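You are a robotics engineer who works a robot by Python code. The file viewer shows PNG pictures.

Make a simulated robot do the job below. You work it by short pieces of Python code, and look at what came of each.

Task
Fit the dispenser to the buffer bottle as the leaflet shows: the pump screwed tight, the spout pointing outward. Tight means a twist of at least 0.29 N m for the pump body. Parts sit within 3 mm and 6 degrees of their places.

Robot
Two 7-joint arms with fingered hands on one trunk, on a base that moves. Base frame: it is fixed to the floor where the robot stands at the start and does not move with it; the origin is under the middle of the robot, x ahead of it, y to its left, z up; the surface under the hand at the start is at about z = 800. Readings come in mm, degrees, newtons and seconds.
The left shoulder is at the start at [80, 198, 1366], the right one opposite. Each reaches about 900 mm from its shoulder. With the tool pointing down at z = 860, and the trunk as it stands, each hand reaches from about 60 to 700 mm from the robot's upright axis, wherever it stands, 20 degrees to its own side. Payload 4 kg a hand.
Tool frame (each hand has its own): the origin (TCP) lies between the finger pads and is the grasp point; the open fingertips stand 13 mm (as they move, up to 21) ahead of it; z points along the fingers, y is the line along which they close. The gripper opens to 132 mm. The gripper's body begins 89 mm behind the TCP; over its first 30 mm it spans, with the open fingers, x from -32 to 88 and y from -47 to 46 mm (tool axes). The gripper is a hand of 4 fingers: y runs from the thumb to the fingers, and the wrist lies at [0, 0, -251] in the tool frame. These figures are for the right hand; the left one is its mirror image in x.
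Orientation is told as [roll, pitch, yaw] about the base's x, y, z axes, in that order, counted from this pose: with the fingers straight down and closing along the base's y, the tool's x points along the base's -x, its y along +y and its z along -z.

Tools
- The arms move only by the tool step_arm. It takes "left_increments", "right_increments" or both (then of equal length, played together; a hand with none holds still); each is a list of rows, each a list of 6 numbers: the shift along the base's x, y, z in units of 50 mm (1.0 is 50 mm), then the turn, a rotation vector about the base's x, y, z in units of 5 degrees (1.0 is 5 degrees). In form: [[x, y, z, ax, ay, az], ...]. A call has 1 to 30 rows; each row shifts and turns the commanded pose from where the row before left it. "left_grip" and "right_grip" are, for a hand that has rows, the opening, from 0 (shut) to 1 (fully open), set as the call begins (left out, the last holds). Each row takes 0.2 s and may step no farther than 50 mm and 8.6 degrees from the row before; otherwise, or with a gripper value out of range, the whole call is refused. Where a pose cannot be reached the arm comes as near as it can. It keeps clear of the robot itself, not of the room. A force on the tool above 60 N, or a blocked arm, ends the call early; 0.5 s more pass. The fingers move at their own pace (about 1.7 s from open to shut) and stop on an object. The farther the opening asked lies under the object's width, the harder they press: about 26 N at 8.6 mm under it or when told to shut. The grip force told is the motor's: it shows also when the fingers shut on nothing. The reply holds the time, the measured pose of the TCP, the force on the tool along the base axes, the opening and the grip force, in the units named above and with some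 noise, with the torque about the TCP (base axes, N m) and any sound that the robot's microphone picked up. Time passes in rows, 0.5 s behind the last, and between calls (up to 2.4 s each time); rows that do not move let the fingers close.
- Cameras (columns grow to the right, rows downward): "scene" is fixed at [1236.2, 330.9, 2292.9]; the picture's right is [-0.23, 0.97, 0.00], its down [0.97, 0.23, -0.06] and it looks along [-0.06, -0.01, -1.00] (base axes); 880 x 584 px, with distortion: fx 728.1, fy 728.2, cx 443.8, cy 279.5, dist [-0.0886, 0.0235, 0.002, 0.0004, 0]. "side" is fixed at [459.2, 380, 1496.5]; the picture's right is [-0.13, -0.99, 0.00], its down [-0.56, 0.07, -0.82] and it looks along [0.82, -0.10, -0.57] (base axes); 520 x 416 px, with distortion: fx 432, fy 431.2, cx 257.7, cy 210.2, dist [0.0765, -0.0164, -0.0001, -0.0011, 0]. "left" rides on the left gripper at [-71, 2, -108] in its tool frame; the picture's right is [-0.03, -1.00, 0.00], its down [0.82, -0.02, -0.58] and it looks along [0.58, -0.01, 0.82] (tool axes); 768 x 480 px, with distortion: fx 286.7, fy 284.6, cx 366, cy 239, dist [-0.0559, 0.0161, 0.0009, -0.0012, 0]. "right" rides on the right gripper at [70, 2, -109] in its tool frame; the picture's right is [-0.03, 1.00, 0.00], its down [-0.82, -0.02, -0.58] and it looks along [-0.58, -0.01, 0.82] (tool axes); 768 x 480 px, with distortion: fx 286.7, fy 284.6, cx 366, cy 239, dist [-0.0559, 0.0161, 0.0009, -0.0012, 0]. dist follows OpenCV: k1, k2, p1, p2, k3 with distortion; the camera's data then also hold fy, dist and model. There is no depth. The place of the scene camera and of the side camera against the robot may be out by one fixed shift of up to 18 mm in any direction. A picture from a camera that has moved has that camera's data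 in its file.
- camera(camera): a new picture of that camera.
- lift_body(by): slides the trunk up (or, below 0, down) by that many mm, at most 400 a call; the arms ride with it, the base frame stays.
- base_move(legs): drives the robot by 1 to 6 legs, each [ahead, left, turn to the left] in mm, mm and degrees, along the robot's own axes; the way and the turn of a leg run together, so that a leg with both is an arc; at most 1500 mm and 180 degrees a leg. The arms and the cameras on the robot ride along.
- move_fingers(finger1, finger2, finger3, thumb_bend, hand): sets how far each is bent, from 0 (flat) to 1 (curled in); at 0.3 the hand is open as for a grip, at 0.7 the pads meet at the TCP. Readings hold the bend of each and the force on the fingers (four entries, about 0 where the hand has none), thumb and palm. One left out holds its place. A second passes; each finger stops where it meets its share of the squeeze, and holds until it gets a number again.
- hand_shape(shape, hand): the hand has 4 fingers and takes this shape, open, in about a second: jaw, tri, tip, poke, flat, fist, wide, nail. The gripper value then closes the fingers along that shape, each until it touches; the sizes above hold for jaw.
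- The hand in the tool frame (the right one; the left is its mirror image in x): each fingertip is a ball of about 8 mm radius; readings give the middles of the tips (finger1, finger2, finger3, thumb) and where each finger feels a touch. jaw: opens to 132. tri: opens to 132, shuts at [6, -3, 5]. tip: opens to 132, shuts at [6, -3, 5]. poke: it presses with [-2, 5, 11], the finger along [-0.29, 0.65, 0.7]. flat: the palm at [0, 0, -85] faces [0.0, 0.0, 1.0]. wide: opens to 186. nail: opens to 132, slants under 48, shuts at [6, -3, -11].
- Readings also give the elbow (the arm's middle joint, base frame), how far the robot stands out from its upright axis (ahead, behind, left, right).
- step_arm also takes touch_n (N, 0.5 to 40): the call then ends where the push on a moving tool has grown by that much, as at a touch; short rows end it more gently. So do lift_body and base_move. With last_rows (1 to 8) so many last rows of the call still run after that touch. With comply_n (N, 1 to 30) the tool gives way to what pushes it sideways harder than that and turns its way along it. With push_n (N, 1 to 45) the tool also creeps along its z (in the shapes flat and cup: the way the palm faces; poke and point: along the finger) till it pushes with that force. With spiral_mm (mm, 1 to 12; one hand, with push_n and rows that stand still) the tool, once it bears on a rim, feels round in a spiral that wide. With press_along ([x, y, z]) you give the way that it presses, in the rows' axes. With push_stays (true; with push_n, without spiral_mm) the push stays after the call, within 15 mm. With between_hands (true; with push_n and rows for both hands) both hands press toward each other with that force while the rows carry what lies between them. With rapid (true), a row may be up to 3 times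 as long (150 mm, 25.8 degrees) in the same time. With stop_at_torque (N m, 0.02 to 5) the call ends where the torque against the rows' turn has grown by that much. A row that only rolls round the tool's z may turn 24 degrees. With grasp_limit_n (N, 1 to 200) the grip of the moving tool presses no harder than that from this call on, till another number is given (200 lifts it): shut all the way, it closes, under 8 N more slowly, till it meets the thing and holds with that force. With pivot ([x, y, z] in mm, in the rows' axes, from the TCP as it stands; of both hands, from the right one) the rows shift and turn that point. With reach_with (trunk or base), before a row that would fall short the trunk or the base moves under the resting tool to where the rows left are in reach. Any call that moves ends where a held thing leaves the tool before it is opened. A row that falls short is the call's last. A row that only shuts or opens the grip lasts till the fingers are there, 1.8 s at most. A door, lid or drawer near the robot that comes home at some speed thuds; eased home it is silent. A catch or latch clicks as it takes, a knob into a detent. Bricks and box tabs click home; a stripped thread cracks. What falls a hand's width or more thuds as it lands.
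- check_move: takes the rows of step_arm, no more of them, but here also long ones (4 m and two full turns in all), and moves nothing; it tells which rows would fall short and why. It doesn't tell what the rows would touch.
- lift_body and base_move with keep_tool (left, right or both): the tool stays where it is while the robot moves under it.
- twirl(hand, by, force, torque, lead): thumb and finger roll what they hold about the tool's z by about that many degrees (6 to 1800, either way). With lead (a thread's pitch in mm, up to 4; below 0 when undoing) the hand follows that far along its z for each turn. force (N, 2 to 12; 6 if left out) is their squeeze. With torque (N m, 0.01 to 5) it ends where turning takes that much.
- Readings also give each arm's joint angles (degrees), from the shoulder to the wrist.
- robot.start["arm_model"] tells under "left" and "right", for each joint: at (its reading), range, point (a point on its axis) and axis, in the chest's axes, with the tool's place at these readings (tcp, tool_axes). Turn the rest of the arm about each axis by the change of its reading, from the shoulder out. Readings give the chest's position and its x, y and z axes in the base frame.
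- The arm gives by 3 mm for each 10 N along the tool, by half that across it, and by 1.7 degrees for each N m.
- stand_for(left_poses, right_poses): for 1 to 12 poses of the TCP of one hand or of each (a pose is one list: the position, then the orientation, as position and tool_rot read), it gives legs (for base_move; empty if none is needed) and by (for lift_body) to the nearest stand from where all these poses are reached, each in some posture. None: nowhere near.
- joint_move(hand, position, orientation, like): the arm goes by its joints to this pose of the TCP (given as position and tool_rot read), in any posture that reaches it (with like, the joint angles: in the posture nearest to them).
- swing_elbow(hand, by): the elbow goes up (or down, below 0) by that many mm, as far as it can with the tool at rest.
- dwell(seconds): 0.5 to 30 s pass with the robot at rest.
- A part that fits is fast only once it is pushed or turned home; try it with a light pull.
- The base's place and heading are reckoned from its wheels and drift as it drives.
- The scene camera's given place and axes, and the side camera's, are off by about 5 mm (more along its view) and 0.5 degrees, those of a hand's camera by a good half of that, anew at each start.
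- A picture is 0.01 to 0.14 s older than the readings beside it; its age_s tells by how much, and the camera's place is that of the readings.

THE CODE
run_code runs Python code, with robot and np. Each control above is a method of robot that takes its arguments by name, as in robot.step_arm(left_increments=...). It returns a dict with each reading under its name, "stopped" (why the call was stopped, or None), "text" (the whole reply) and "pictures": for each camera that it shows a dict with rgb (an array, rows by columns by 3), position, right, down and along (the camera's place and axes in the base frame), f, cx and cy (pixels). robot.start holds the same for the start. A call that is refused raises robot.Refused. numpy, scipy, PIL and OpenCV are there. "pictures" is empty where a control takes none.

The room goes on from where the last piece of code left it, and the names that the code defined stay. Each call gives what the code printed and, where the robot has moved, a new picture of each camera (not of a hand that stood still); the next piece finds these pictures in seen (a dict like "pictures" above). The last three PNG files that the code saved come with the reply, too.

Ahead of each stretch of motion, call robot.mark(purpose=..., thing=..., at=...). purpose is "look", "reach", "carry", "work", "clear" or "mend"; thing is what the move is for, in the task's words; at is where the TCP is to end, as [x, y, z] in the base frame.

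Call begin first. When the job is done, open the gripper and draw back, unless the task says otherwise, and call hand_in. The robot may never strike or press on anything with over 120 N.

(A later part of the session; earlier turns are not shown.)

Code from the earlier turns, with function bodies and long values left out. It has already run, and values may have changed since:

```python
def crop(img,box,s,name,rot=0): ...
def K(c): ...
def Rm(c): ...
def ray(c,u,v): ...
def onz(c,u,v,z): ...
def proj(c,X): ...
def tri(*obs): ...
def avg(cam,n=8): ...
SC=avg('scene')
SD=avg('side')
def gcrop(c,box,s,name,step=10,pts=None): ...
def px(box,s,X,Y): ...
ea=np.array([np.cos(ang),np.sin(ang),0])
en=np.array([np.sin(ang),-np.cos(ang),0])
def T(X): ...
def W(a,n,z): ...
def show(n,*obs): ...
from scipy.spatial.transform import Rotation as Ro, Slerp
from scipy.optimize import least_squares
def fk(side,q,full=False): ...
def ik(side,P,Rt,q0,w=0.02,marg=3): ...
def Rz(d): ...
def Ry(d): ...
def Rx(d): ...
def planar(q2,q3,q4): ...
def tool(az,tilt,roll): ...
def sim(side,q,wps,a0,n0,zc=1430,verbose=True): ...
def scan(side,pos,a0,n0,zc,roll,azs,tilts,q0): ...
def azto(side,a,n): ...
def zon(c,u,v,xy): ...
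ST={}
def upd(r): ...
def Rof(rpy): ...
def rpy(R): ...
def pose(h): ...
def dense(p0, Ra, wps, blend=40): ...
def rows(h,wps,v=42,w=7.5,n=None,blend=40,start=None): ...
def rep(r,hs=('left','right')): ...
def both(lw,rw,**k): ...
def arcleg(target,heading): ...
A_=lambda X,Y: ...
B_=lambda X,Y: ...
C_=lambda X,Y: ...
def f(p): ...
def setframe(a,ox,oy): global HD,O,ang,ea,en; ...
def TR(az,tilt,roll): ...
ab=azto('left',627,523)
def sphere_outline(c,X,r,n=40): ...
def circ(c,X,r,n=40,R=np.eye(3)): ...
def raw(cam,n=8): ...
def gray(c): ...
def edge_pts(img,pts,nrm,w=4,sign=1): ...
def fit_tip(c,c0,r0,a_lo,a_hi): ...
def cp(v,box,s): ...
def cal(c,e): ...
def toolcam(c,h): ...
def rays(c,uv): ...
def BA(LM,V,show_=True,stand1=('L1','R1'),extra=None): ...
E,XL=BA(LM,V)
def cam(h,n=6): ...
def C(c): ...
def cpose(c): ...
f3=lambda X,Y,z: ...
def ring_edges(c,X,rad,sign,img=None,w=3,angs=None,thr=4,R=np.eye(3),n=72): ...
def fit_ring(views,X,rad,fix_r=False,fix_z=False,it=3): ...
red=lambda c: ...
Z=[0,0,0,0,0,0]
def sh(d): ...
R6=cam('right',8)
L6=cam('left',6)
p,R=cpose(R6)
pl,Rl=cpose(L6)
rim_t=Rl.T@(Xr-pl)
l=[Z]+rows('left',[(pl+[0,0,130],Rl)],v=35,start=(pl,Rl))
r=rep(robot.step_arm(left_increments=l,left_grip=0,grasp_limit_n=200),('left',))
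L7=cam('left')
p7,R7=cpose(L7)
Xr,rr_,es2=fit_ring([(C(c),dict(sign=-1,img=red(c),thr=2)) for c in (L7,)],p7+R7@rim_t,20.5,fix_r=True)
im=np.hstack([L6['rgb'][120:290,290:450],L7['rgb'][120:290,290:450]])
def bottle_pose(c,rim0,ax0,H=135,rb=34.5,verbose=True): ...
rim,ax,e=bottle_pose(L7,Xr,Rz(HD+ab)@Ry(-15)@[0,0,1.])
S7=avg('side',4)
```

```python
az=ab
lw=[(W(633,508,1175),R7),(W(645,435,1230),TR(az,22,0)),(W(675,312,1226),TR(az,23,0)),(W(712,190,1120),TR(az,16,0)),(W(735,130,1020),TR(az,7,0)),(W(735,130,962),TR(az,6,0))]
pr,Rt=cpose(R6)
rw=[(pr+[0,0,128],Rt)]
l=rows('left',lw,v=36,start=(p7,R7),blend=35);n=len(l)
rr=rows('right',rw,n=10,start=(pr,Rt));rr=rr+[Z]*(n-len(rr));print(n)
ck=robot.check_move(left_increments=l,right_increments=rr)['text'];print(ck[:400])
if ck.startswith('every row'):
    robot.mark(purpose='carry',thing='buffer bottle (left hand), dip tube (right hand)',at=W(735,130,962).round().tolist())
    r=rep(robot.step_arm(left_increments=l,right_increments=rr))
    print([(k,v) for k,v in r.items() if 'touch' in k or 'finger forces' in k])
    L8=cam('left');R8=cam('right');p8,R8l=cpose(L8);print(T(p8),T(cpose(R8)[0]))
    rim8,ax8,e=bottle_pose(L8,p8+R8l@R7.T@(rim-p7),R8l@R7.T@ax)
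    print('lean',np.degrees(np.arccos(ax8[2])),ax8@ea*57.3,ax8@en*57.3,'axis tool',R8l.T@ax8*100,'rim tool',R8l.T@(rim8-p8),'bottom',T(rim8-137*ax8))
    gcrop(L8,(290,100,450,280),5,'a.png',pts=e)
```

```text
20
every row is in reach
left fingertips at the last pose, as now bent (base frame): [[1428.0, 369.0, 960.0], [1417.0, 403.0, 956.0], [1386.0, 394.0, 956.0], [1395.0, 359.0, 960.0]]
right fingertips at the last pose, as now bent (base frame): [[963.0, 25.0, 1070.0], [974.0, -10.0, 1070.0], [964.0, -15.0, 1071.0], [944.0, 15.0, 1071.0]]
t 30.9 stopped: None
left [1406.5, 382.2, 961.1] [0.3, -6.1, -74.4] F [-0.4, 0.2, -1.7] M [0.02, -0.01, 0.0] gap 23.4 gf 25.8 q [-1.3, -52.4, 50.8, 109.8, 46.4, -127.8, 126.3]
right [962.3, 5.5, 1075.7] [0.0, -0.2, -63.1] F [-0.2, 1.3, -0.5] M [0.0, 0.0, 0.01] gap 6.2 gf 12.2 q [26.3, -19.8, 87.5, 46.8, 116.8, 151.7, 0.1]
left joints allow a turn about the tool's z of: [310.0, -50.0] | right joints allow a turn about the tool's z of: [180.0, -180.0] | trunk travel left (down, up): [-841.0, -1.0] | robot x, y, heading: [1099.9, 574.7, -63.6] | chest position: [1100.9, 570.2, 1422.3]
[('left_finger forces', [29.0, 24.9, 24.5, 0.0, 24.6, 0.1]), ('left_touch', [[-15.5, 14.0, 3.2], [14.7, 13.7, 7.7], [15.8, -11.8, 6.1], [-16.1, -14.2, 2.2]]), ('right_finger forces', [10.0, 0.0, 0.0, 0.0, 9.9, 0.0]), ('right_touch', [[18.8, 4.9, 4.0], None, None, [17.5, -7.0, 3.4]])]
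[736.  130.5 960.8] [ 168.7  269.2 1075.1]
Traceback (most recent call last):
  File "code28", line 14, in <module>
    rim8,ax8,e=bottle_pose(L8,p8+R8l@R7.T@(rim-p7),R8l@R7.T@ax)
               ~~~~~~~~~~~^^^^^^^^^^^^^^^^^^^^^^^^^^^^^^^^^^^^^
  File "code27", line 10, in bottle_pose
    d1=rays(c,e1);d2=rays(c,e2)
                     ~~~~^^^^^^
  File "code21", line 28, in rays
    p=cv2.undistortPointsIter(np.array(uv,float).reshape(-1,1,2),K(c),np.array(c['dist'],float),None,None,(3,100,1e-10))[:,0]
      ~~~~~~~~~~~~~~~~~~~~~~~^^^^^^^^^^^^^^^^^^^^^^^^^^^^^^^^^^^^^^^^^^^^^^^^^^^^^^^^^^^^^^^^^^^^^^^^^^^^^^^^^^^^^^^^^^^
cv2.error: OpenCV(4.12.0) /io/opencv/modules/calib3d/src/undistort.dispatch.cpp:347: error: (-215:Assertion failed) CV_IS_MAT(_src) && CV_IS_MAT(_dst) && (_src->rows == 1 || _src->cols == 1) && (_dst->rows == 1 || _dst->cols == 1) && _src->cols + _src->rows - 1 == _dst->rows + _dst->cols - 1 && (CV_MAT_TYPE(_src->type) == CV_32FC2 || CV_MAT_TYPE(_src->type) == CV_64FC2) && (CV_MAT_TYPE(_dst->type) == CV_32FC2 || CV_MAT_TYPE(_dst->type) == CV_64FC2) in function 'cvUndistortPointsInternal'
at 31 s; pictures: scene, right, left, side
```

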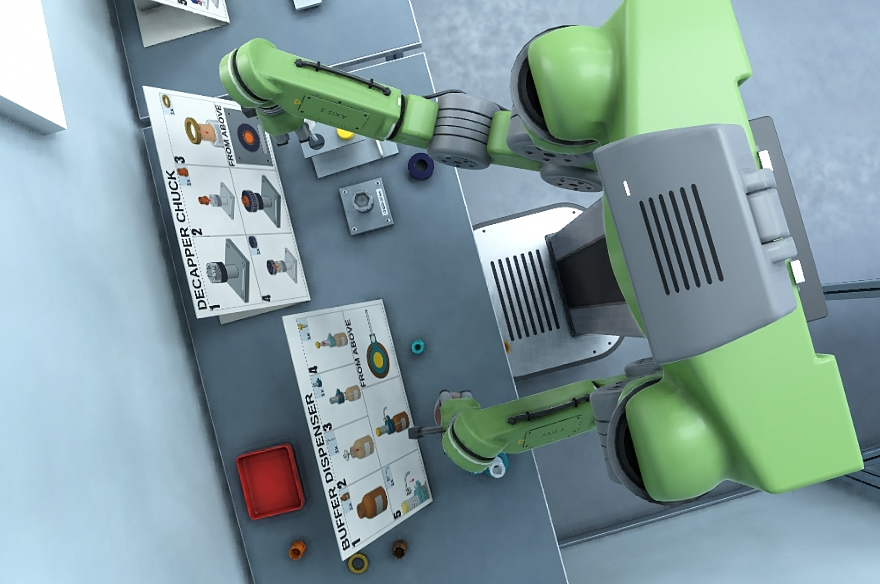

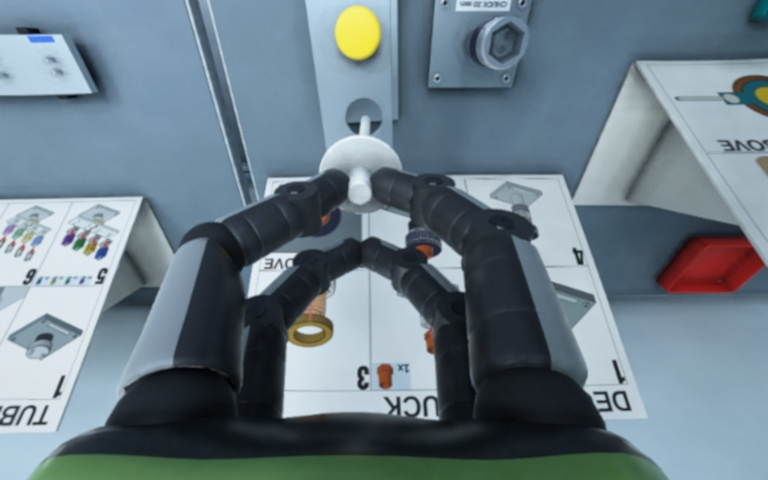

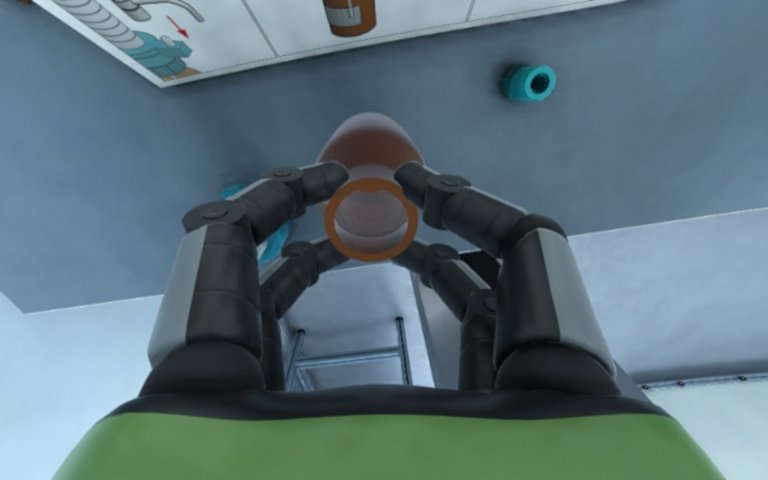

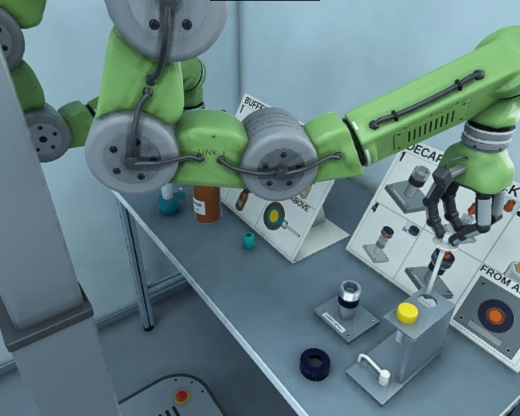

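```python
rim8,ax8,e=bottle_pose(L8,p8+R8l@np.array([-2,.5,-7]),R8l@np.array([-.01,0.008,-1]))
print('lean',np.degrees(np.arccos(ax8[2])),ax8@ea*57.3,ax8@en*57.3,'axis tool',R8l.T@ax8*100,'rim tool',R8l.T@(rim8-p8),'bottom',T(rim8-137*ax8))
gcrop(L8,(290,100,450,280),5,'a.png',pts=e)
S8=avg('side',4);gcrop(S8,(170,170,250,240),10,'b.png')
gcrop(L8,(60,0,400,110),4,'c.png')
print(T(onz(C(L8),540.5,82,834.4)),T(onz(C(L8),162,87,801)))
```

```text
Traceback (most recent call last):
  File "code29", line 2, in <module>
    rim8,ax8,e=bottle_pose(L8,p8+R8l@np.array([-2,.5,-7]),R8l@np.array([-.01,0.008,-1]))
               ~~~~~~~~~~~^^^^^^^^^^^^^^^^^^^^^^^^^^^^^^^^^^^^^^^^^^^^^^^^^^^^^^^^^^^^^^
  File "code27", line 10, in bottle_pose
    d1=rays(c,e1);d2=rays(c,e2)
                     ~~~~^^^^^^
  File "code21", line 28, in rays
    p=cv2.undistortPointsIter(np.array(uv,float).reshape(-1,1,2),K(c),np.array(c['dist'],float),None,None,(3,100,1e-10))[:,0]
      ~~~~~~~~~~~~~~~~~~~~~~~^^^^^^^^^^^^^^^^^^^^^^^^^^^^^^^^^^^^^^^^^^^^^^^^^^^^^^^^^^^^^^^^^^^^^^^^^^^^^^^^^^^^^^^^^^^
cv2.error: OpenCV(4.12.0) /io/opencv/modules/calib3d/src/undistort.dispatch.cpp:347: error: (-215:Assertion failed) CV_IS_MAT(_src) && CV_IS_MAT(_dst) && (_src->rows == 1 || _src->cols == 1) && (_dst->rows == 1 || _dst->cols == 1) && _src->cols + _src->rows - 1 == _dst->rows + _dst->cols - 1 && (CV_MAT_TYPE(_src->type) == CV_32FC2 || CV_MAT_TYPE(_src->type) == CV_64FC2) && (CV_MAT_TYPE(_dst->type) == CV_32FC2 || CV_MAT_TYPE(_dst->type) == CV_64FC2) in function 'cvUndistortPointsInternal'
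at 31 s; pictures: none, as the robot has not moved
```

```python
for c,nm in ((L7,'7'),(L8,'8')):
    g=gray(c)[:,366:374].mean(1);print(nm,[(i,int(g[i])) for i in range(108,130,1)])
def lean(c,uv,rimz):
    p,R=cpose(c);cc=C(c);out=[]
    best=None
    for t in np.arange(-10,15,.25):
        ax=R@np.array([-np.sin(np.radians(t)),0,-np.cos(np.radians(t))]);u=R@np.array([-np.cos(np.radians(t)),0,np.sin(np.radians(t))])
        ctr=p+R@np.array([0,0,5.]);X=ctr-(135-rimz)*ax+34.5*u;d=abs(proj(cc,X)[1]-uv[1])
        if best is None or d<best[0]: best=(d,t,proj(cc,X),proj(cc,ctr+rimz*ax))
    return best
print(lean(L7,(369.5,123.5),10),lean(L8,(370,112),10))
gcrop(L8,(290,100,450,280),5,'a.png')
S8=avg('side',4);gcrop(S8,(170,170,250,240),10,'b.png',pts=proj(SD,[W(735-35,130,z)+[4,-2,4] for z in (820,850,880)]))
gcrop(L8,(60,0,400,110),4,'c.png')
print(T(onz(C(L8),540.5,82,834.4)),T(onz(C(L8),162,87,801)))
```

```text
7 [(108, 74), (109, 74), (110, 75), (111, 76), (112, 77), (113, 77), (114, 78), (115, 79), (116, 80), (117, 81), (118, 81), (119, 83), (120, 84), (121, 85), (122, 87), (123, 95), (124, 109), (125, 116), (126, 117), (127, 116), (128, 114), (129, 109)]
8 [(108, 77), (109, 77), (110, 77), (111, 82), (112, 100), (113, 114), (114, 117), (115, 117), (116, 117), (117, 115), (118, 112), (119, 108), (120, 105), (121, 102), (122, 99), (123, 96), (124, 93), (125, 86), (126, 79), (127, 72), (128, 66), (129, 61)]
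(np.float64(0.2287221965793691), np.float64(10.0), array([369.1, 123.7]), array([371.3, 223.1])) (np.float64(0.16538673626804723), np.float64(5.75), array([369.4, 111.8]), array([371.2, 224.7]))
[597.  166.5 834.4] [905.5 216.  801. ]
at 31 s; pictures: a.png, b.png, c.png
```

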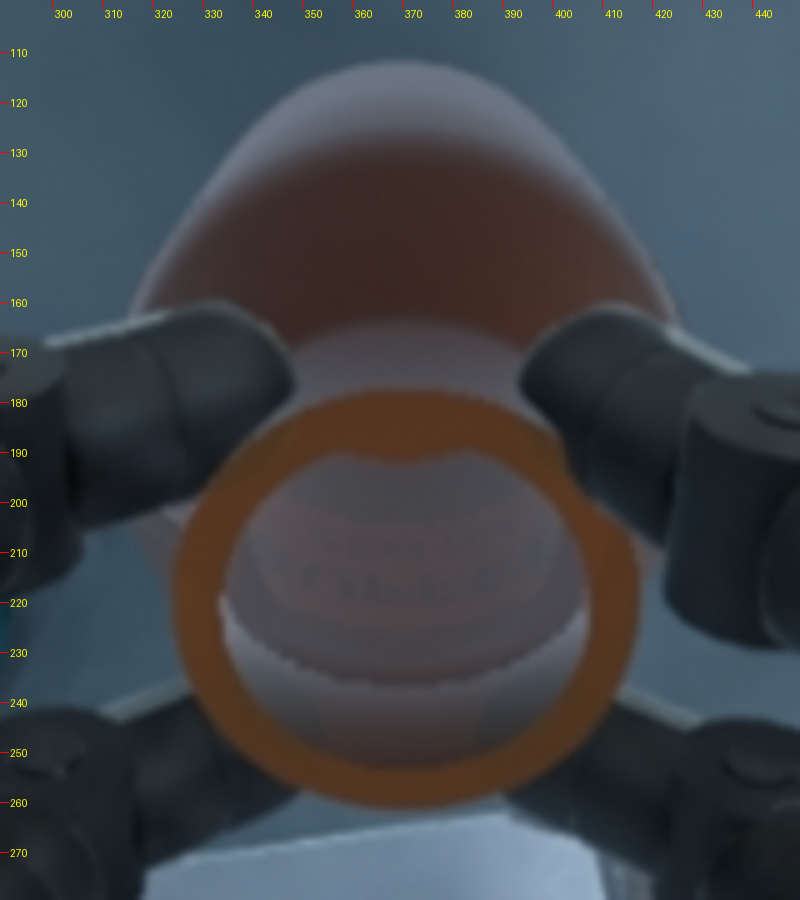

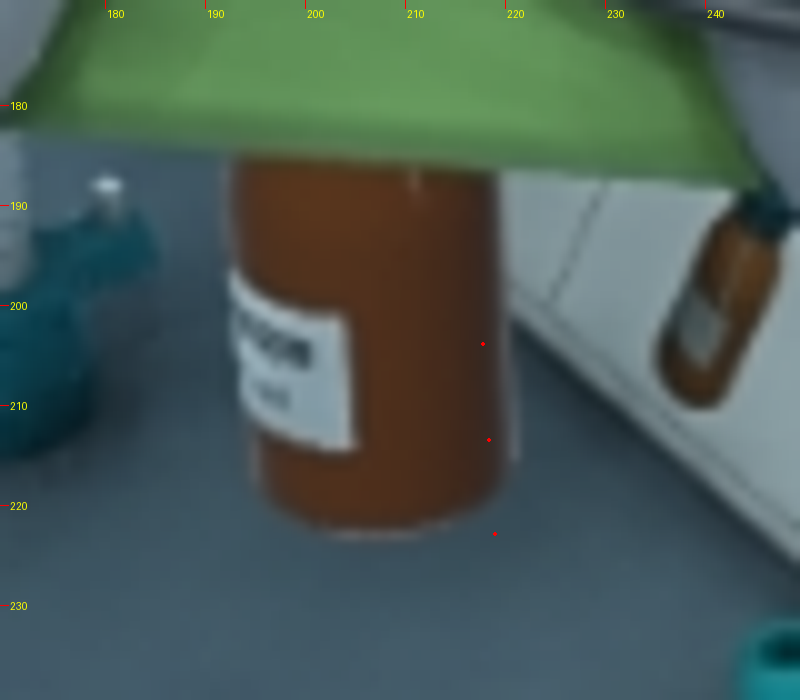

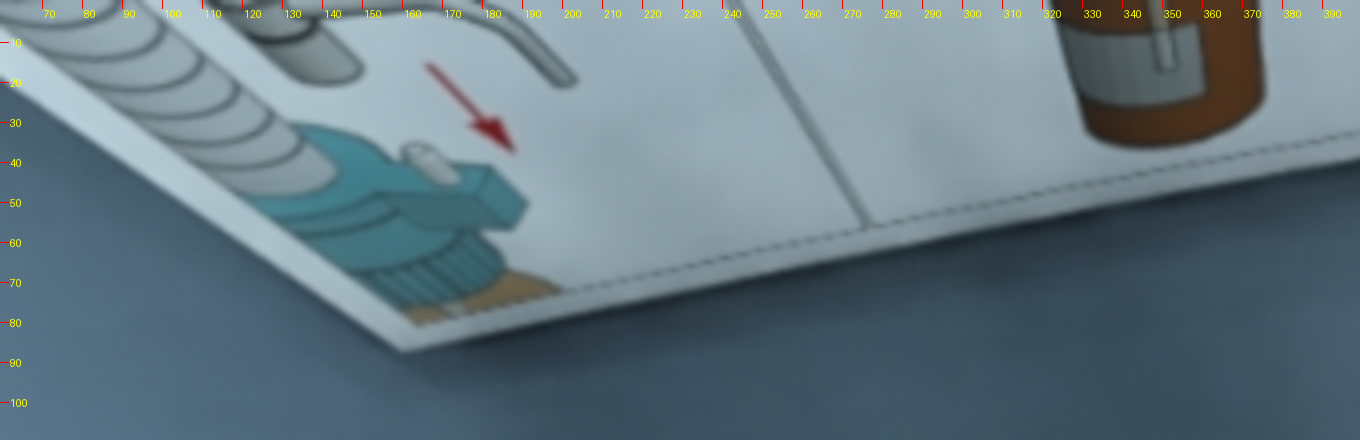

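```python
robot.mark(purpose='carry',thing='buffer bottle',at=W(735,130,932).round().tolist())
r=rep(robot.step_arm(left_increments=[sh([0,0,-12]),sh([0,0,-10])]+[sh([0,0,-2.5])]*7,touch_n=4),('left',))
L9=cam('left',3);p9,R9=cpose(L9);print(T(p9))
```

```text
t 33.0 stopped: stopped in row 6 (left hand): the force on the tool changed by as much as was asked; the commanded pose now lies on the row's line, as far along as the tool got
left [1407.1, 381.1, 934.1] [0.3, -6.1, -74.4] F [-0.2, 0.5, -1.6] M [0.02, -0.02, 0.0] gap 23.0 gf 25.9 q [-1.4, -50.3, 46.4, 108.0, 42.4, -121.3, 122.3]
left joints allow a turn about the tool's z of: [300.0, -50.0] | trunk travel left (down, up): [-831.0, 9.0] | robot x, y, heading: [1099.9, 574.7, -63.6] | chest position: [1100.9, 570.2, 1422.2] | stopped in row 6 (left hand): the force on the tool changed by as much as was asked; the commanded pose now lies on the row's line, as far along as the tool got
[735.4 131.4 934.4]
at 33 s; pictures: scene, left, side
```

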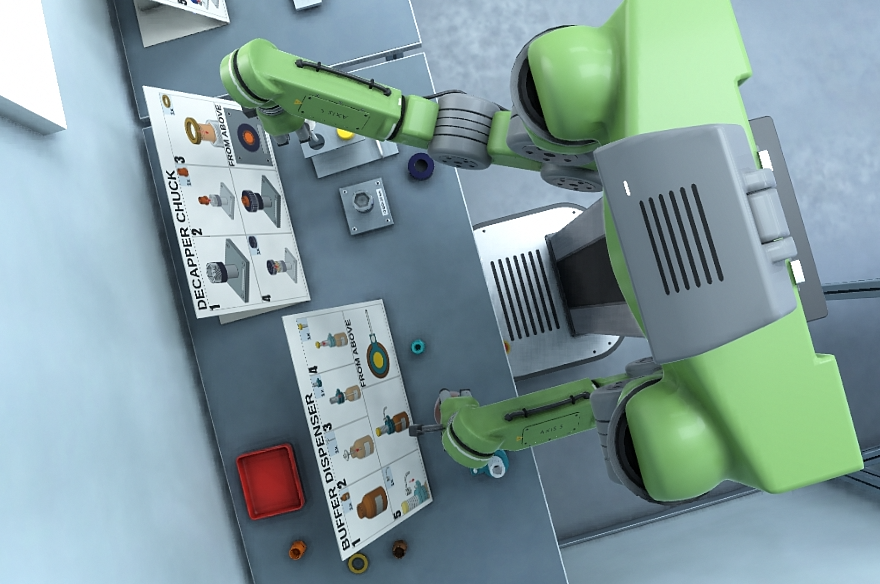

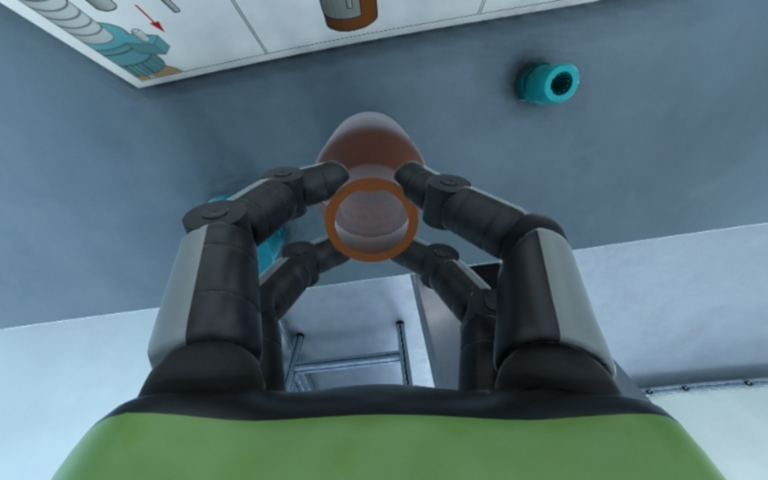

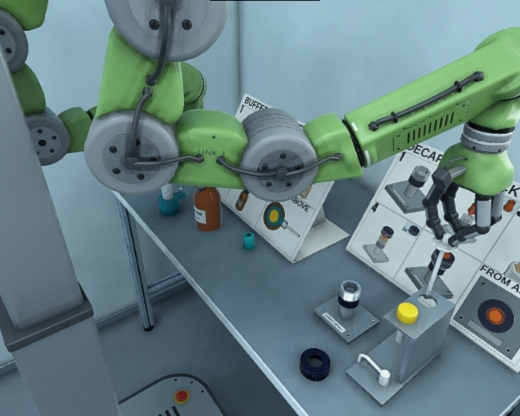

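```python
robot.mark(purpose='clear',thing='buffer bottle',at=W(1010,50,975).round().tolist())
r=rep(robot.step_arm(left_increments=[Z],left_grip=0.8),('left',))
L10=cam('left');p10,R10=cpose(L10)
Xb,rr_,e=fit_ring([(C(L10),dict(sign=-1,img=red(L10),thr=2,w=5))],W(735,132,937),20.5,fix_z=True)
pr,Rt=cpose(R8)
Rw=TR(0,0,80);tgt=Xb*[1,1,0]+[0,0,1075]-Rw@np.array([17,-.8,0])
lw=[(p10+[0,0,55],R10),(W(860,75,1000),TR(-40,18,0)),(W(1010,50,975),TR(-55,25,0))]
rr=rows('right',[(tgt,Rw)],v=38,start=(pr,Rt));l=rows('left',lw,v=36,blend=25,start=(p10,R10));print(len(l),len(rr));l=l+[Z]*(len(rr)-len(l))
ck=robot.check_move(left_increments=l,right_increments=rr)['text'];print(ck[:600])
if ck.startswith('every row'):
    robot.mark(purpose='carry',thing='dip tube',at=tgt.round().tolist())
    r=rep(robot.step_arm(left_increments=l,right_increments=rr))
    R11=cam('right',8);L11=cam('left',8);print(T(cpose(R11)[0]),T(tgt),T(cpose(L11)[0]))
    gcrop(R11,(290,50,440,230),6,'a.png')
```

```text
t 35.8 stopped: None
left [1406.8, 381.0, 933.5] [0.3, -6.1, -74.4] F [-0.1, -0.7, 0.7] M [0.01, -0.03, 0.0] gap 104.2 gf 0.1 q [-1.3, -50.5, 46.5, 108.2, 42.4, -121.3, 122.3]
left joints allow a turn about the tool's z of: [300.0, -50.0] | trunk travel left (down, up): [-831.0, 9.0] | robot x, y, heading: [1099.9, 574.7, -63.6] | chest position: [1100.6, 570.4, 1422.3]
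ring [737.6 131.  937. ] r 20.45 rms 0.15 [72]
11 17
every row is in reach
left fingertips at the last pose, as now bent (base frame): [[1657.0, 531.0, 979.0], [1673.0, 560.0, 965.0], [1566.0, 617.0, 965.0], [1551.0, 587.0, 981.0]]
right fingertips at the last pose, as now bent (base frame): [[1404.0, 395.0, 1070.0], [1440.0, 399.0, 1070.0], [1443.0, 388.0, 1071.0], [1410.0, 373.0, 1071.0]]
t 37.6 stopped: stopped in row 4 (left hand): the arm was blocked (arm near the robot's body); the commanded pose is now the measured one
left [1408.5, 385.1, 973.1] [0.3, -6.5, -75.2] F [-0.8, -0.1, -0.7] M [-0.03, 0.01, 0.0] gap 104.3 gf 0.0 q [-0.2, -52.3, 51.4, 113.7, 51.4, -134.9, 129.2]
right [995.0, 31.2, 1072.6] [0.0, 0.0, -57.6] F [-0.2, -0.6, 0.1] M [0.02, 0.01, 0.04] gap 6.2 gf 12.0 q [21.4, -28.8, 94.7, 49.3, 115.0, 153.7, -2.3]
left joints allow a turn about the tool's z of: [320.0, -50.0] | right joints allow a turn about the tool's z of: [180.0, -170.0] | trunk travel left (down, up): [-816.0, 24.0] | robot x, y, heading: [1099.9, 574.7, -63.6] | chest position: [1100.3, 569.4, 1409.2] | stops so far: 1 | stopped in row 4 (left hand): the arm was blocked (arm near the robot's body); the commanded pose is now the measured one
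[ 209.5  258.9 1069.9] [ 754.5  133.2 1075. ] [738.2 129.3 972.7]
at 38 s; pictures: scene, right, left, side, a.png
```

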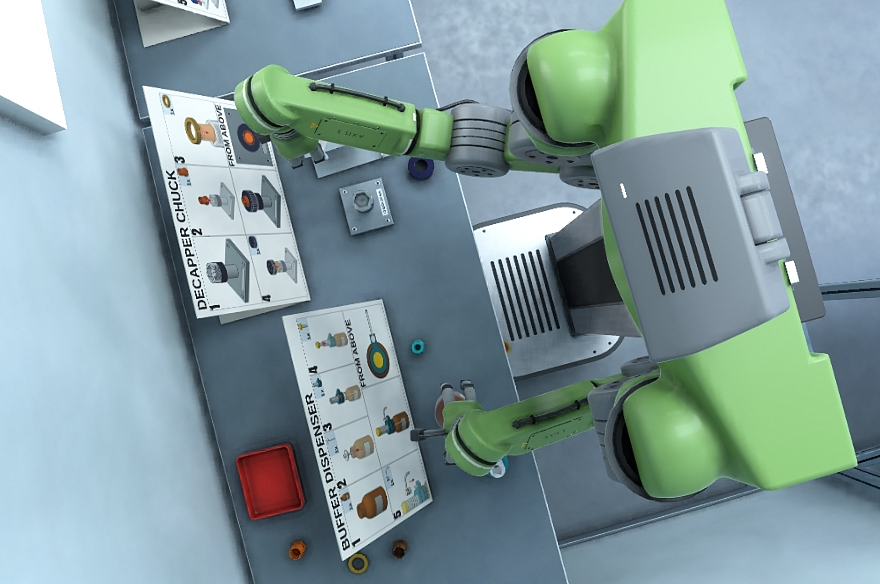

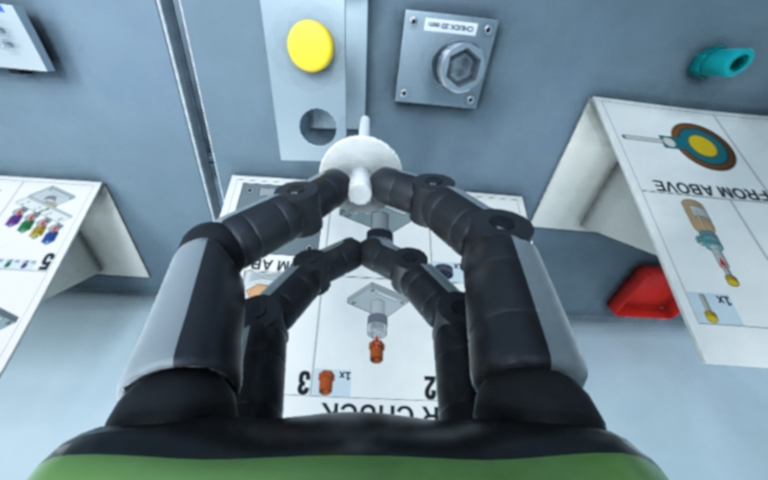

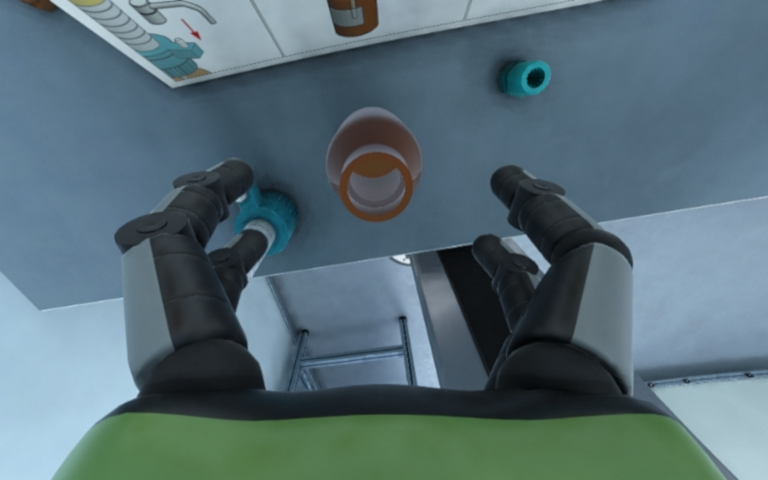

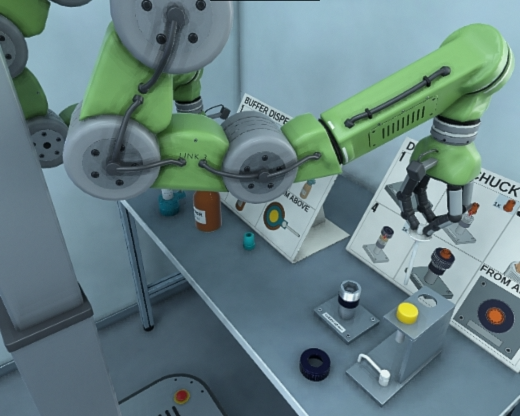

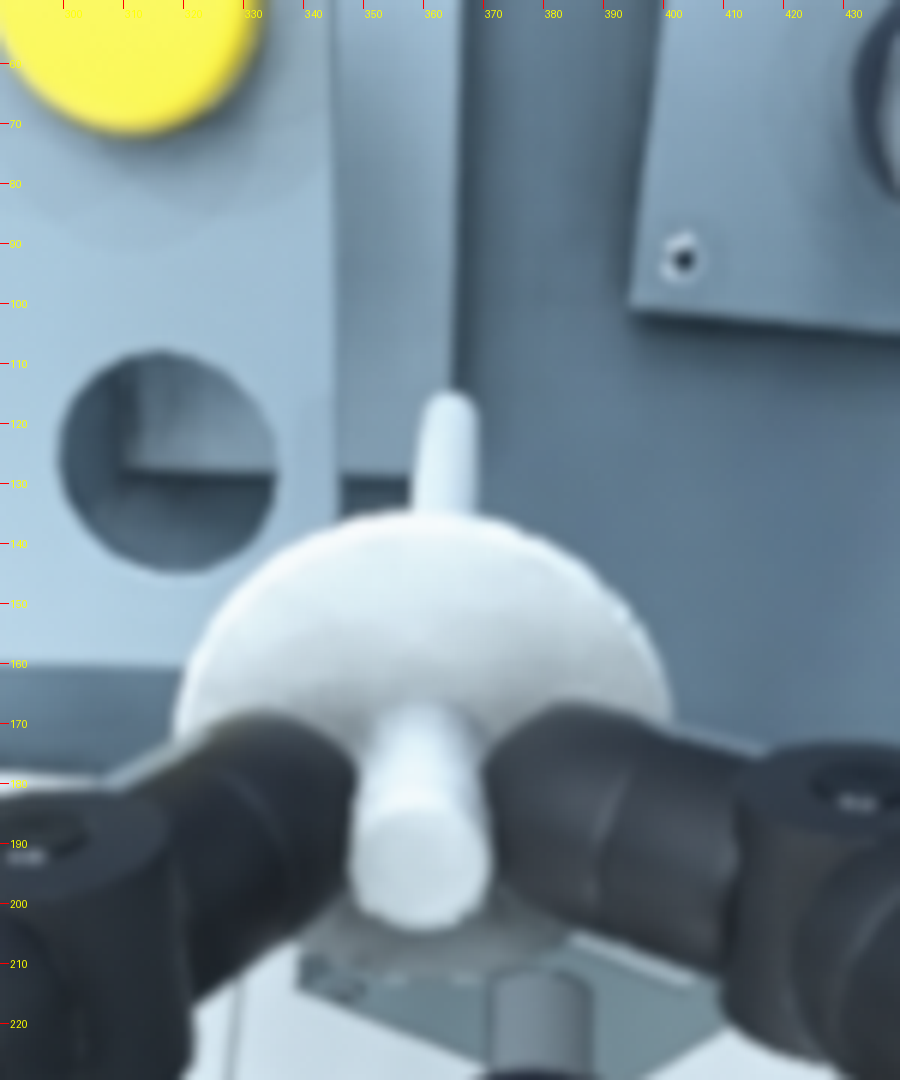

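```python
S11=avg('side',3);SC11=avg('scene',3)
ch=np.array(ST['chest position']);Rc=np.array(ST['chest axes']).T;print(Rc,ST['left_elbow'],ST['right_elbow'])
Rc=Rz(-63.6)
def toFix(X): # reading frame -> fixed cameras' frame
    t=T(X)+[-5,1.5,4];a=np.radians(28);return np.array([695.3,164.3,0])+t[0]*np.array([np.cos(a),np.sin(a),0])+t[1]*np.array([np.sin(a),-np.cos(a),0])+[0,0,t[2]]
pts=[]
for h in('left','right'):
    _,_,pp,ax_=fk(h,ST[h+'_joint angles'],True);print(h,pp[2:4])
    for i in (2,3):
        for w in (-48,48):
            u=np.cross(ax_[i],[0,0,1]);v=np.array([0,0,1.])
            for t in np.linspace(0,6.28,24): pts.append(toFix(ch+Rc@(pp[i]+w*ax_[i]+60*(np.cos(t)*u+np.sin(t)*v))))
for z in range(-900,0,25):
    for xy in ((-45,-135),(-45,135)): pts.append(toFix(ch+Rc@np.array([*xy,z])))
gcrop(S11,(0,0,330,416),3,'a.png',step=40,pts=proj(SD,pts))
gcrop(SC11,(440,0,880,520),2.3,'b.png',step=40,pts=proj(SC,pts))
```

```text
[[ 0.4  0.9 -0. ]
 [-0.9  0.4 -0. ]
 [-0.   0.   1. ]] [1269.6, 679.9, 1140.4] [967.8, 326.7, 1229.8]
left [[ -55.4  197.8 -102.6]
 [ -21.7  197.6 -271.1]]
right [[   2.3 -168.3 -147.1]
 [ 158.8 -229.6 -182.4]]
at 38 s; pictures: a.png, b.png
```

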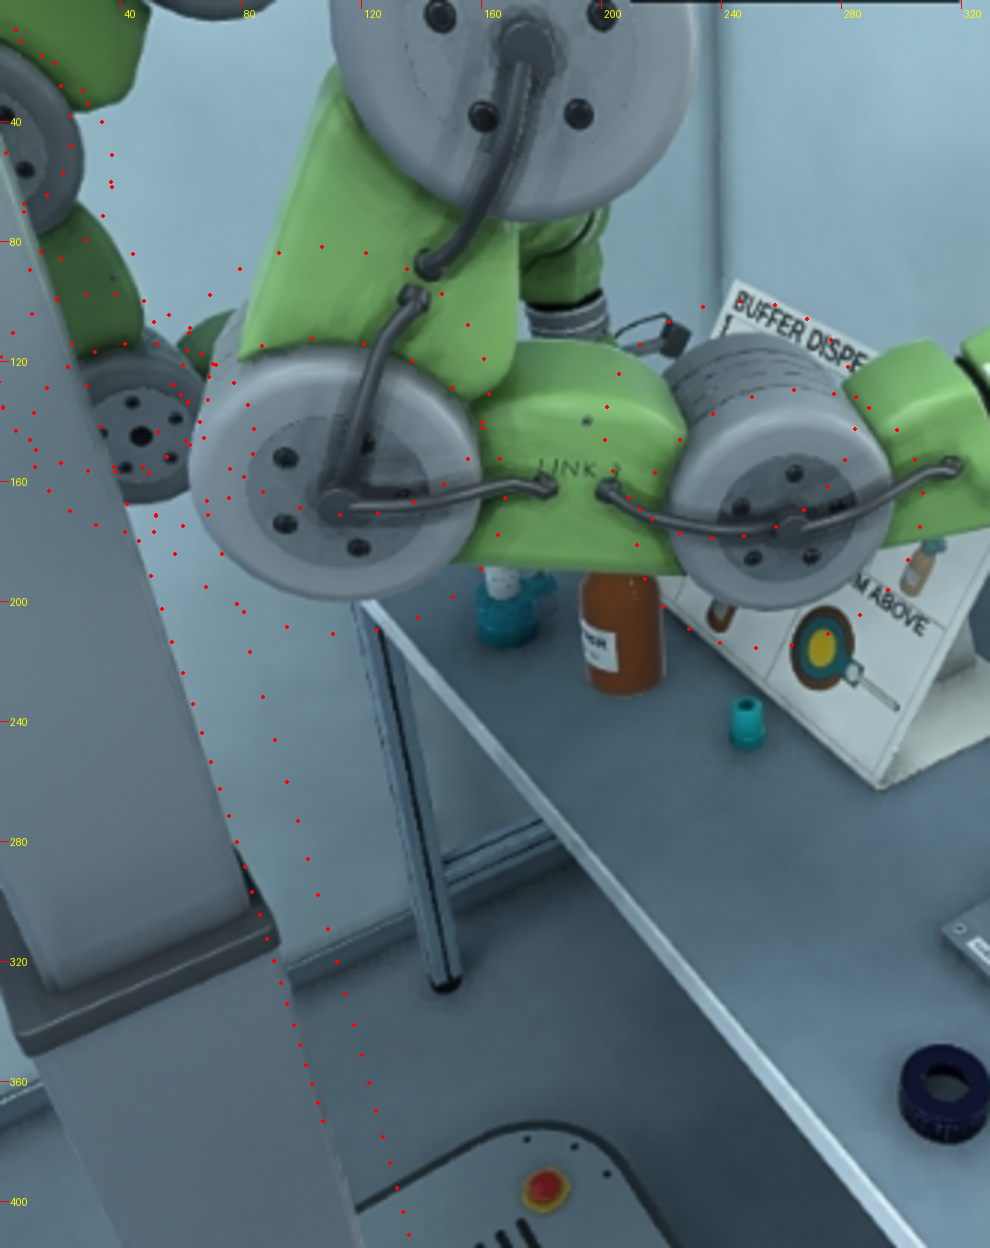

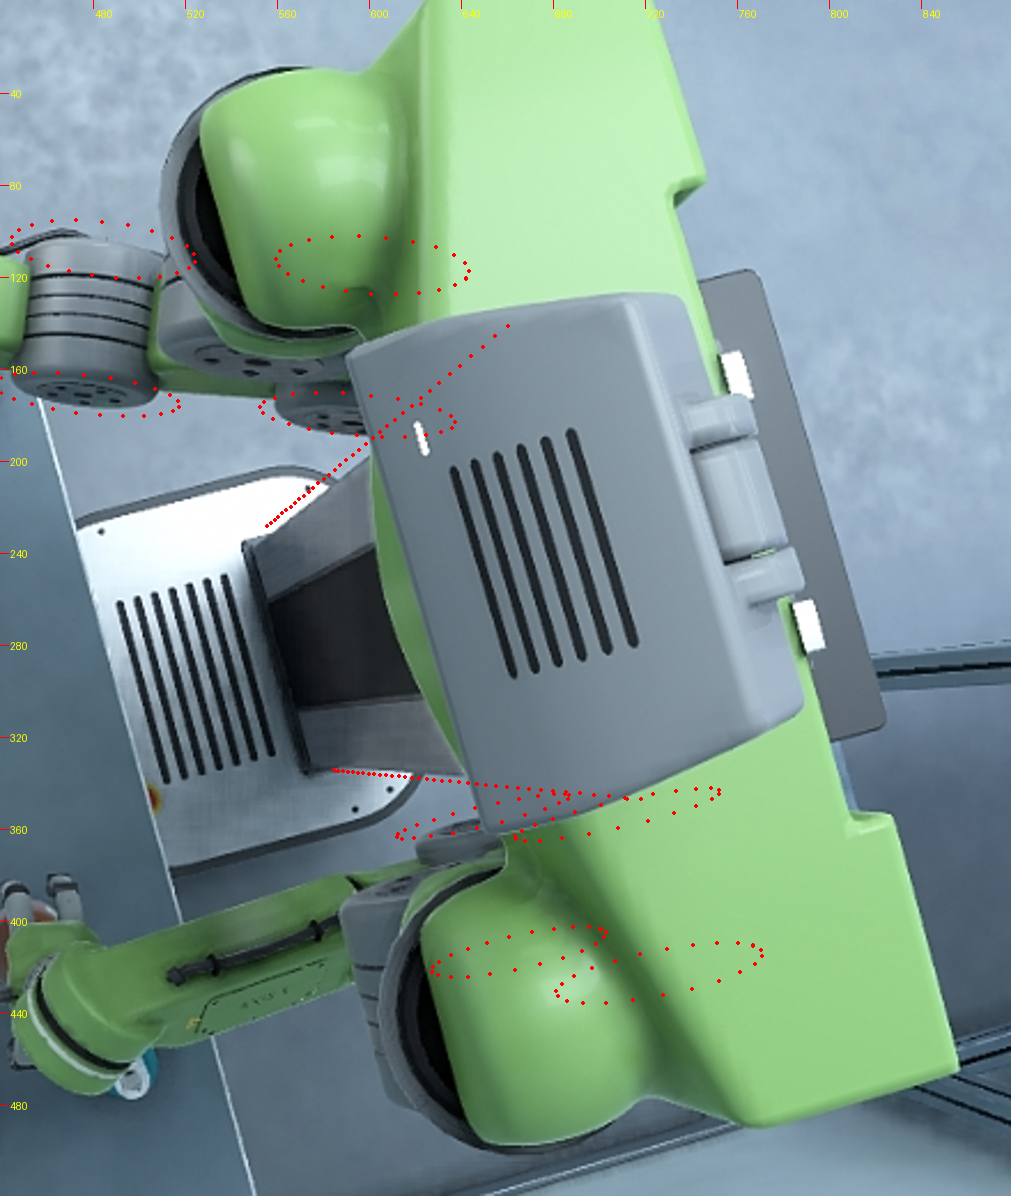

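```python
def clear(side,q):
    _,_,pp,ax_=fk(side,q,True);best=1e9
    for i,rad in ((2,50),(3,43)):
        u=np.cross(ax_[i],[0,0,1])
        for w in np.linspace(-48,48,5):
            for s in np.linspace(-1,1,9):
                x=pp[i]+w*ax_[i]+s*rad*u;best=min(best,np.hypot(max(x[0]+72,0),max(abs(x[1])-125,0)))
    return best
def sim2(side,q,wps,a0,n0,zc):
    p,R=fk(side,q)
    for name,(a,n,z),R2 in wps:
        p2=np.array([n-n0-3,a-a0,z-zc]);sl=Slerp([0,1],Ro.from_matrix([R,R2]));worst=0;cl=1e9
        for s in np.linspace(0,1,9)[1:]:
            q,e,er=ik(side,p+(p2-p)*s,sl(s).as_matrix(),q,marg=1);worst=max(worst,e+er*3);cl=min(cl,clear(side,q))
        p,R=p2,R2;print('%-8s'%name,q.round(0),'err %.1f (end %.1f) clear %.0f'%(worst,e+3*er,cl))
print(clear('left',ST['left_joint angles']),clear('right',ST['right_joint angles']),T(ch))
for n0_,zc in ((-179,1428),(-250,1409)):
    print('---',n0_,zc)
    sim2('left',np.array(ST['left_joint angles']),[('a',(738,129,973),tool(-12,6,0)),('out',(870,160,985),tool(-25,6,0)),('wait',(1020,90,975),tool(-65,22,0)),('side1',(850,100,885),tool(-70,55,0)),('side',(742,130,862),tool(-70,65,0))],548,n0_,zc)
    sim2('right',np.array(ST['right_joint angles']),[('a',(210,259,1070),tool(0,0,6)),('mid',(450,200,1075),tool(0,0,40)),('w',(755,133,1075),tool(0,0,80)),('pump',(857,78,893),tool(0,0,170)),('w',(737,131,1060),tool(0,0,240)),('w',(737,131,1015),tool(0,0,120)),
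     ('pl',(165,191,940),tool(0,0,0)),('lift',(165,191,1020),tool(0,0,0)),('w',(737,131,1100),tool(0,0,60)),('w',(737,131,1112),tool(0,0,60)),('sp',(160,143,830),tool(0,0,90))],548,n0_,zc)
```

```text
24.874103895272356 36.57055734882285 [ 545.8 -174.3 1409.2]
--- -179 1428
a        [  -1.  -50.   48.  112.   49. -132.  127.] err 0.0 (end 0.0) clear 25
out      [  30.  -36.   50.  100.   63. -145.   95.] err 0.0 (end 0.0) clear 0
wait     [  68.  -19.   62.   61.   91. -163.   37.] err 0.0 (end 0.0) clear 19
side1    [  67.  -24.   49.   51.  107. -157.   26.] err 0.0 (end 0.0) clear 59
side     [  55.  -27.   37.   56.  104. -138.   16.] err 0.0 (end 0.0) clear 38
a        [ 21. -27.  89.  52. 118. 151.   0.] err 0.0 (end 0.0) clear 37
mid      [-18. -47.  94.  69. 113. 156.   1.] err 0.0 (end 0.0) clear 2
w        [-60.   1.  70.  43. 118. 150.   8.] err 0.0 (end 0.0) clear 82
pump     [-71.  28.  29.  26. 149. 100. -40.] err 0.0 (end 0.0) clear 118
w        [ -59.   -9.   90.   23.  132.  131. -139.] err 0.0 (end 0.0) clear 118
w        [-59.  -5.  65.  48. 128. 138. -23.] err 0.0 (end 0.0) clear 118
pl       [ 33. -26.  56.  75. 132. 132.   9.] err 0.0 (end 0.0) clear 0
lift     [ 33. -33.  74.  71. 119. 149.  -3.] err 0.0 (end 0.0) clear 25
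w        [-59.  -3.  75.  45. 109. 161.  18.] err 0.0 (end 0.0) clear 0
w        [-59.  -3.  78.  42. 107. 162.  16.] err 0.0 (end 0.0) clear 118
sp       [ 38. -32.  53.  64. 148. 103. -70.] err 0.0 (end 0.0) clear 0
--- -250 1409
a        [  -0.  -39.   56.   97.   55. -140.  133.] err 0.0 (end 0.0) clear 25
out      [  24.  -24.   54.   87.   66. -149.  104.] err 0.0 (end 0.0) clear 10
wait     [  59.   -9.   56.   60.   94. -163.   48.] err 0.0 (end 0.0) clear 50
side1    [  56.  -14.   39.   57.  107. -149.   32.] err 0.0 (end 0.0) clear 61
side     [  44.  -17.   30.   60.  105. -129.   20.] err 0.0 (end 0.0) clear 58
a        [ 18.  -5.  79.  39. 118. 151.   4.] err 0.0 (end 0.0) clear 44
mid      [-15. -27.  94.  49. 114. 155.  -1.] err 0.0 (end 0.0) clear 40
w        [-53.  13.  65.  34. 121. 146.   5.] err 0.0 (end 0.0) clear 73
pump     [-64.  38.  23.  20. 151.  97. -46.] err 0.0 (end 0.0) clear 117
w        [ -52.    6.   86.   10.  135.  128. -143.] err 0.0 (end 0.0) clear 115
w        [-52.   6.  64.  36. 130. 134. -28.] err 0.0 (end 0.0) clear 115
pl       [ 27. -14.  58.  60. 132. 132.  15.] err 0.0 (end 0.0) clear 22
lift     [ 27. -18.  75.  55. 121. 147.   3.] err 0.0 (end 0.0) clear 65
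w        [-52.  10.  69.  37. 112. 158.  14.] err 0.0 (end 0.0) clear 12
w        [-52.  10.  72.  34. 110. 159.  12.] err 0.0 (end 0.0) clear 116
sp       [ 31. -22.  56.  52. 147. 105. -64.] err 0.0 (end 0.0) clear 2
at 38 s; pictures: none, as the robot has not moved
```

```python
robot.mark(purpose='mend',thing='dip tube (room for the arms)',at=pose('right')[0].round().tolist())
r=rep(robot.base_move(legs=[[-72,0,0]],keep_tool='both'))
R12=cam('right',4);L12=cam('left',6);print(T(cpose(R12)[0]),T(cpose(L12)[0]),T(ST['chest position']))
Xb11,_,_=fit_ring([(C(L11),dict(sign=-1,img=red(L11),thr=2,w=5)),(C(L10),dict(sign=-1,img=red(L10),thr=2,w=5))],Xb,20.5)
Xb12,_,_=fit_ring([(C(L12),dict(sign=-1,img=red(L12),thr=2,w=6))],Xb11,20.45,fix_z=True)
print(clear('left',ST['left_joint angles']),clear('right',ST['right_joint angles']))
```

```text
t 39.8 stopped: None
left [1409.4, 384.6, 971.3] [0.3, -6.6, -75.2] F [-0.4, -0.4, 0.6] M [0.01, -0.03, -0.03] gap 104.3 gf 0.1 q [-0.1, -39.8, 56.4, 98.3, 54.2, -139.0, 132.1]
right [993.2, 31.3, 1072.2] [-0.1, 0.0, -57.6] F [-0.8, -0.3, 0.2] M [-0.02, -0.02, 0.0] gap 6.2 gf 11.8 q [18.0, -6.1, 81.1, 39.5, 116.7, 151.7, 2.8]
trunk travel left (down, up): [-816.0, 24.0] | robot x, y, heading: [1069.2, 631.6, -63.5] | chest position: [1069.5, 632.7, 1406.0] | stops so far: 1
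[ 209.3  258.6 1071.8] [739.  129.9 973.1] [ 546.7 -244.7 1406. ]
ring [736.7 136.  947.5] r 18.55 rms 1.97 [62, 72]
ring [735.3 134.9 947.5] r 19.13 rms 0.18 [72]
24.601322045682508 96.99061472225765
at 40 s; pictures: scene, side
```

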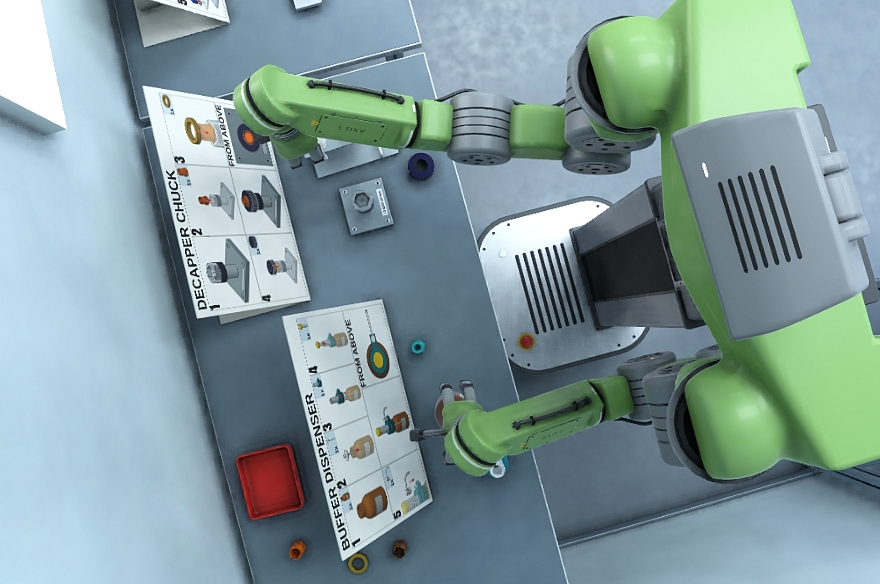

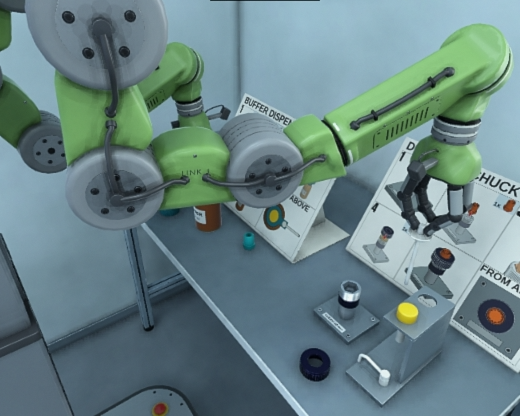

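```python
Xb,_,_=fit_ring([(C(L12),dict(sign=-1,img=red(L12),thr=2,w=6))],W(736,130,937),20.45,fix_z=True)
a0,n0=546.7,-247.7
p12,R12l=cpose(L12);pr,Rt=cpose(R12)
Rw=TR(0,0,80);tgt=Xb*[1,1,0]+[0,0,1072]-Rw@np.array([17,-.8,0])
lw=[(W(800,178,978),TR(-20,5,0)),(W(920,170,978),TR(-45,8,0)),(W(1020,100,972),TR(-65,20,0))]
rw=[(W(450,235,1072),TR(0,0,38)),(tgt,Rw)]
sim2('left',np.array(ST['left_joint angles']),[(str(i),T(p),Rz(-HD)@R) for i,(p,R) in enumerate(lw)],a0,n0,1406)
sim2('right',np.array(ST['right_joint angles']),[(str(i),T(p),Rz(-HD)@R) for i,(p,R) in enumerate(rw)],a0,n0,1406)
rr=rows('right',rw,v=36,start=(pr,Rt));l=rows('left',lw,v=28,w=6,blend=35,start=(p12,R12l));print(len(l),len(rr));l=l+[Z]*(len(rr)-len(l))
ck=robot.check_move(left_increments=l,right_increments=rr)['text'];print(ck[:300])
```

```text
ring [735.6 131.3 937. ] r 20.53 rms 0.18 [72]
0        [  11.  -26.   56.   86.   61. -145.  118.] err 0.0 (end 0.0) clear 14
1        [  33.  -14.   48.   83.   72. -152.   79.] err 0.0 (end 0.0) clear 42
2        [  57.   -8.   53.   63.   92. -163.   49.] err 0.0 (end 0.0) clear 71
0        [-14. -17.  88.  43. 115. 154.   1.] err 0.0 (end 0.0) clear 54
1        [-53.  12.  66.  33. 122. 146.   5.] err 0.0 (end 0.0) clear 73
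13 17
every row is in reach
left fingertips at the last pose, as now bent (base frame): [[1682.0, 485.0, 973.0], [1703.0, 512.0, 961.0], [1608.0, 586.0, 961.0], [1587.0, 559.0, 974.0]]
right fingertips at the last pose, as now bent (base frame): [[1402.0, 394.0, 1069.0], [1438.0, 397.0, 1069.0], [1442.0,
at 40 s; pictures: scene, side
```

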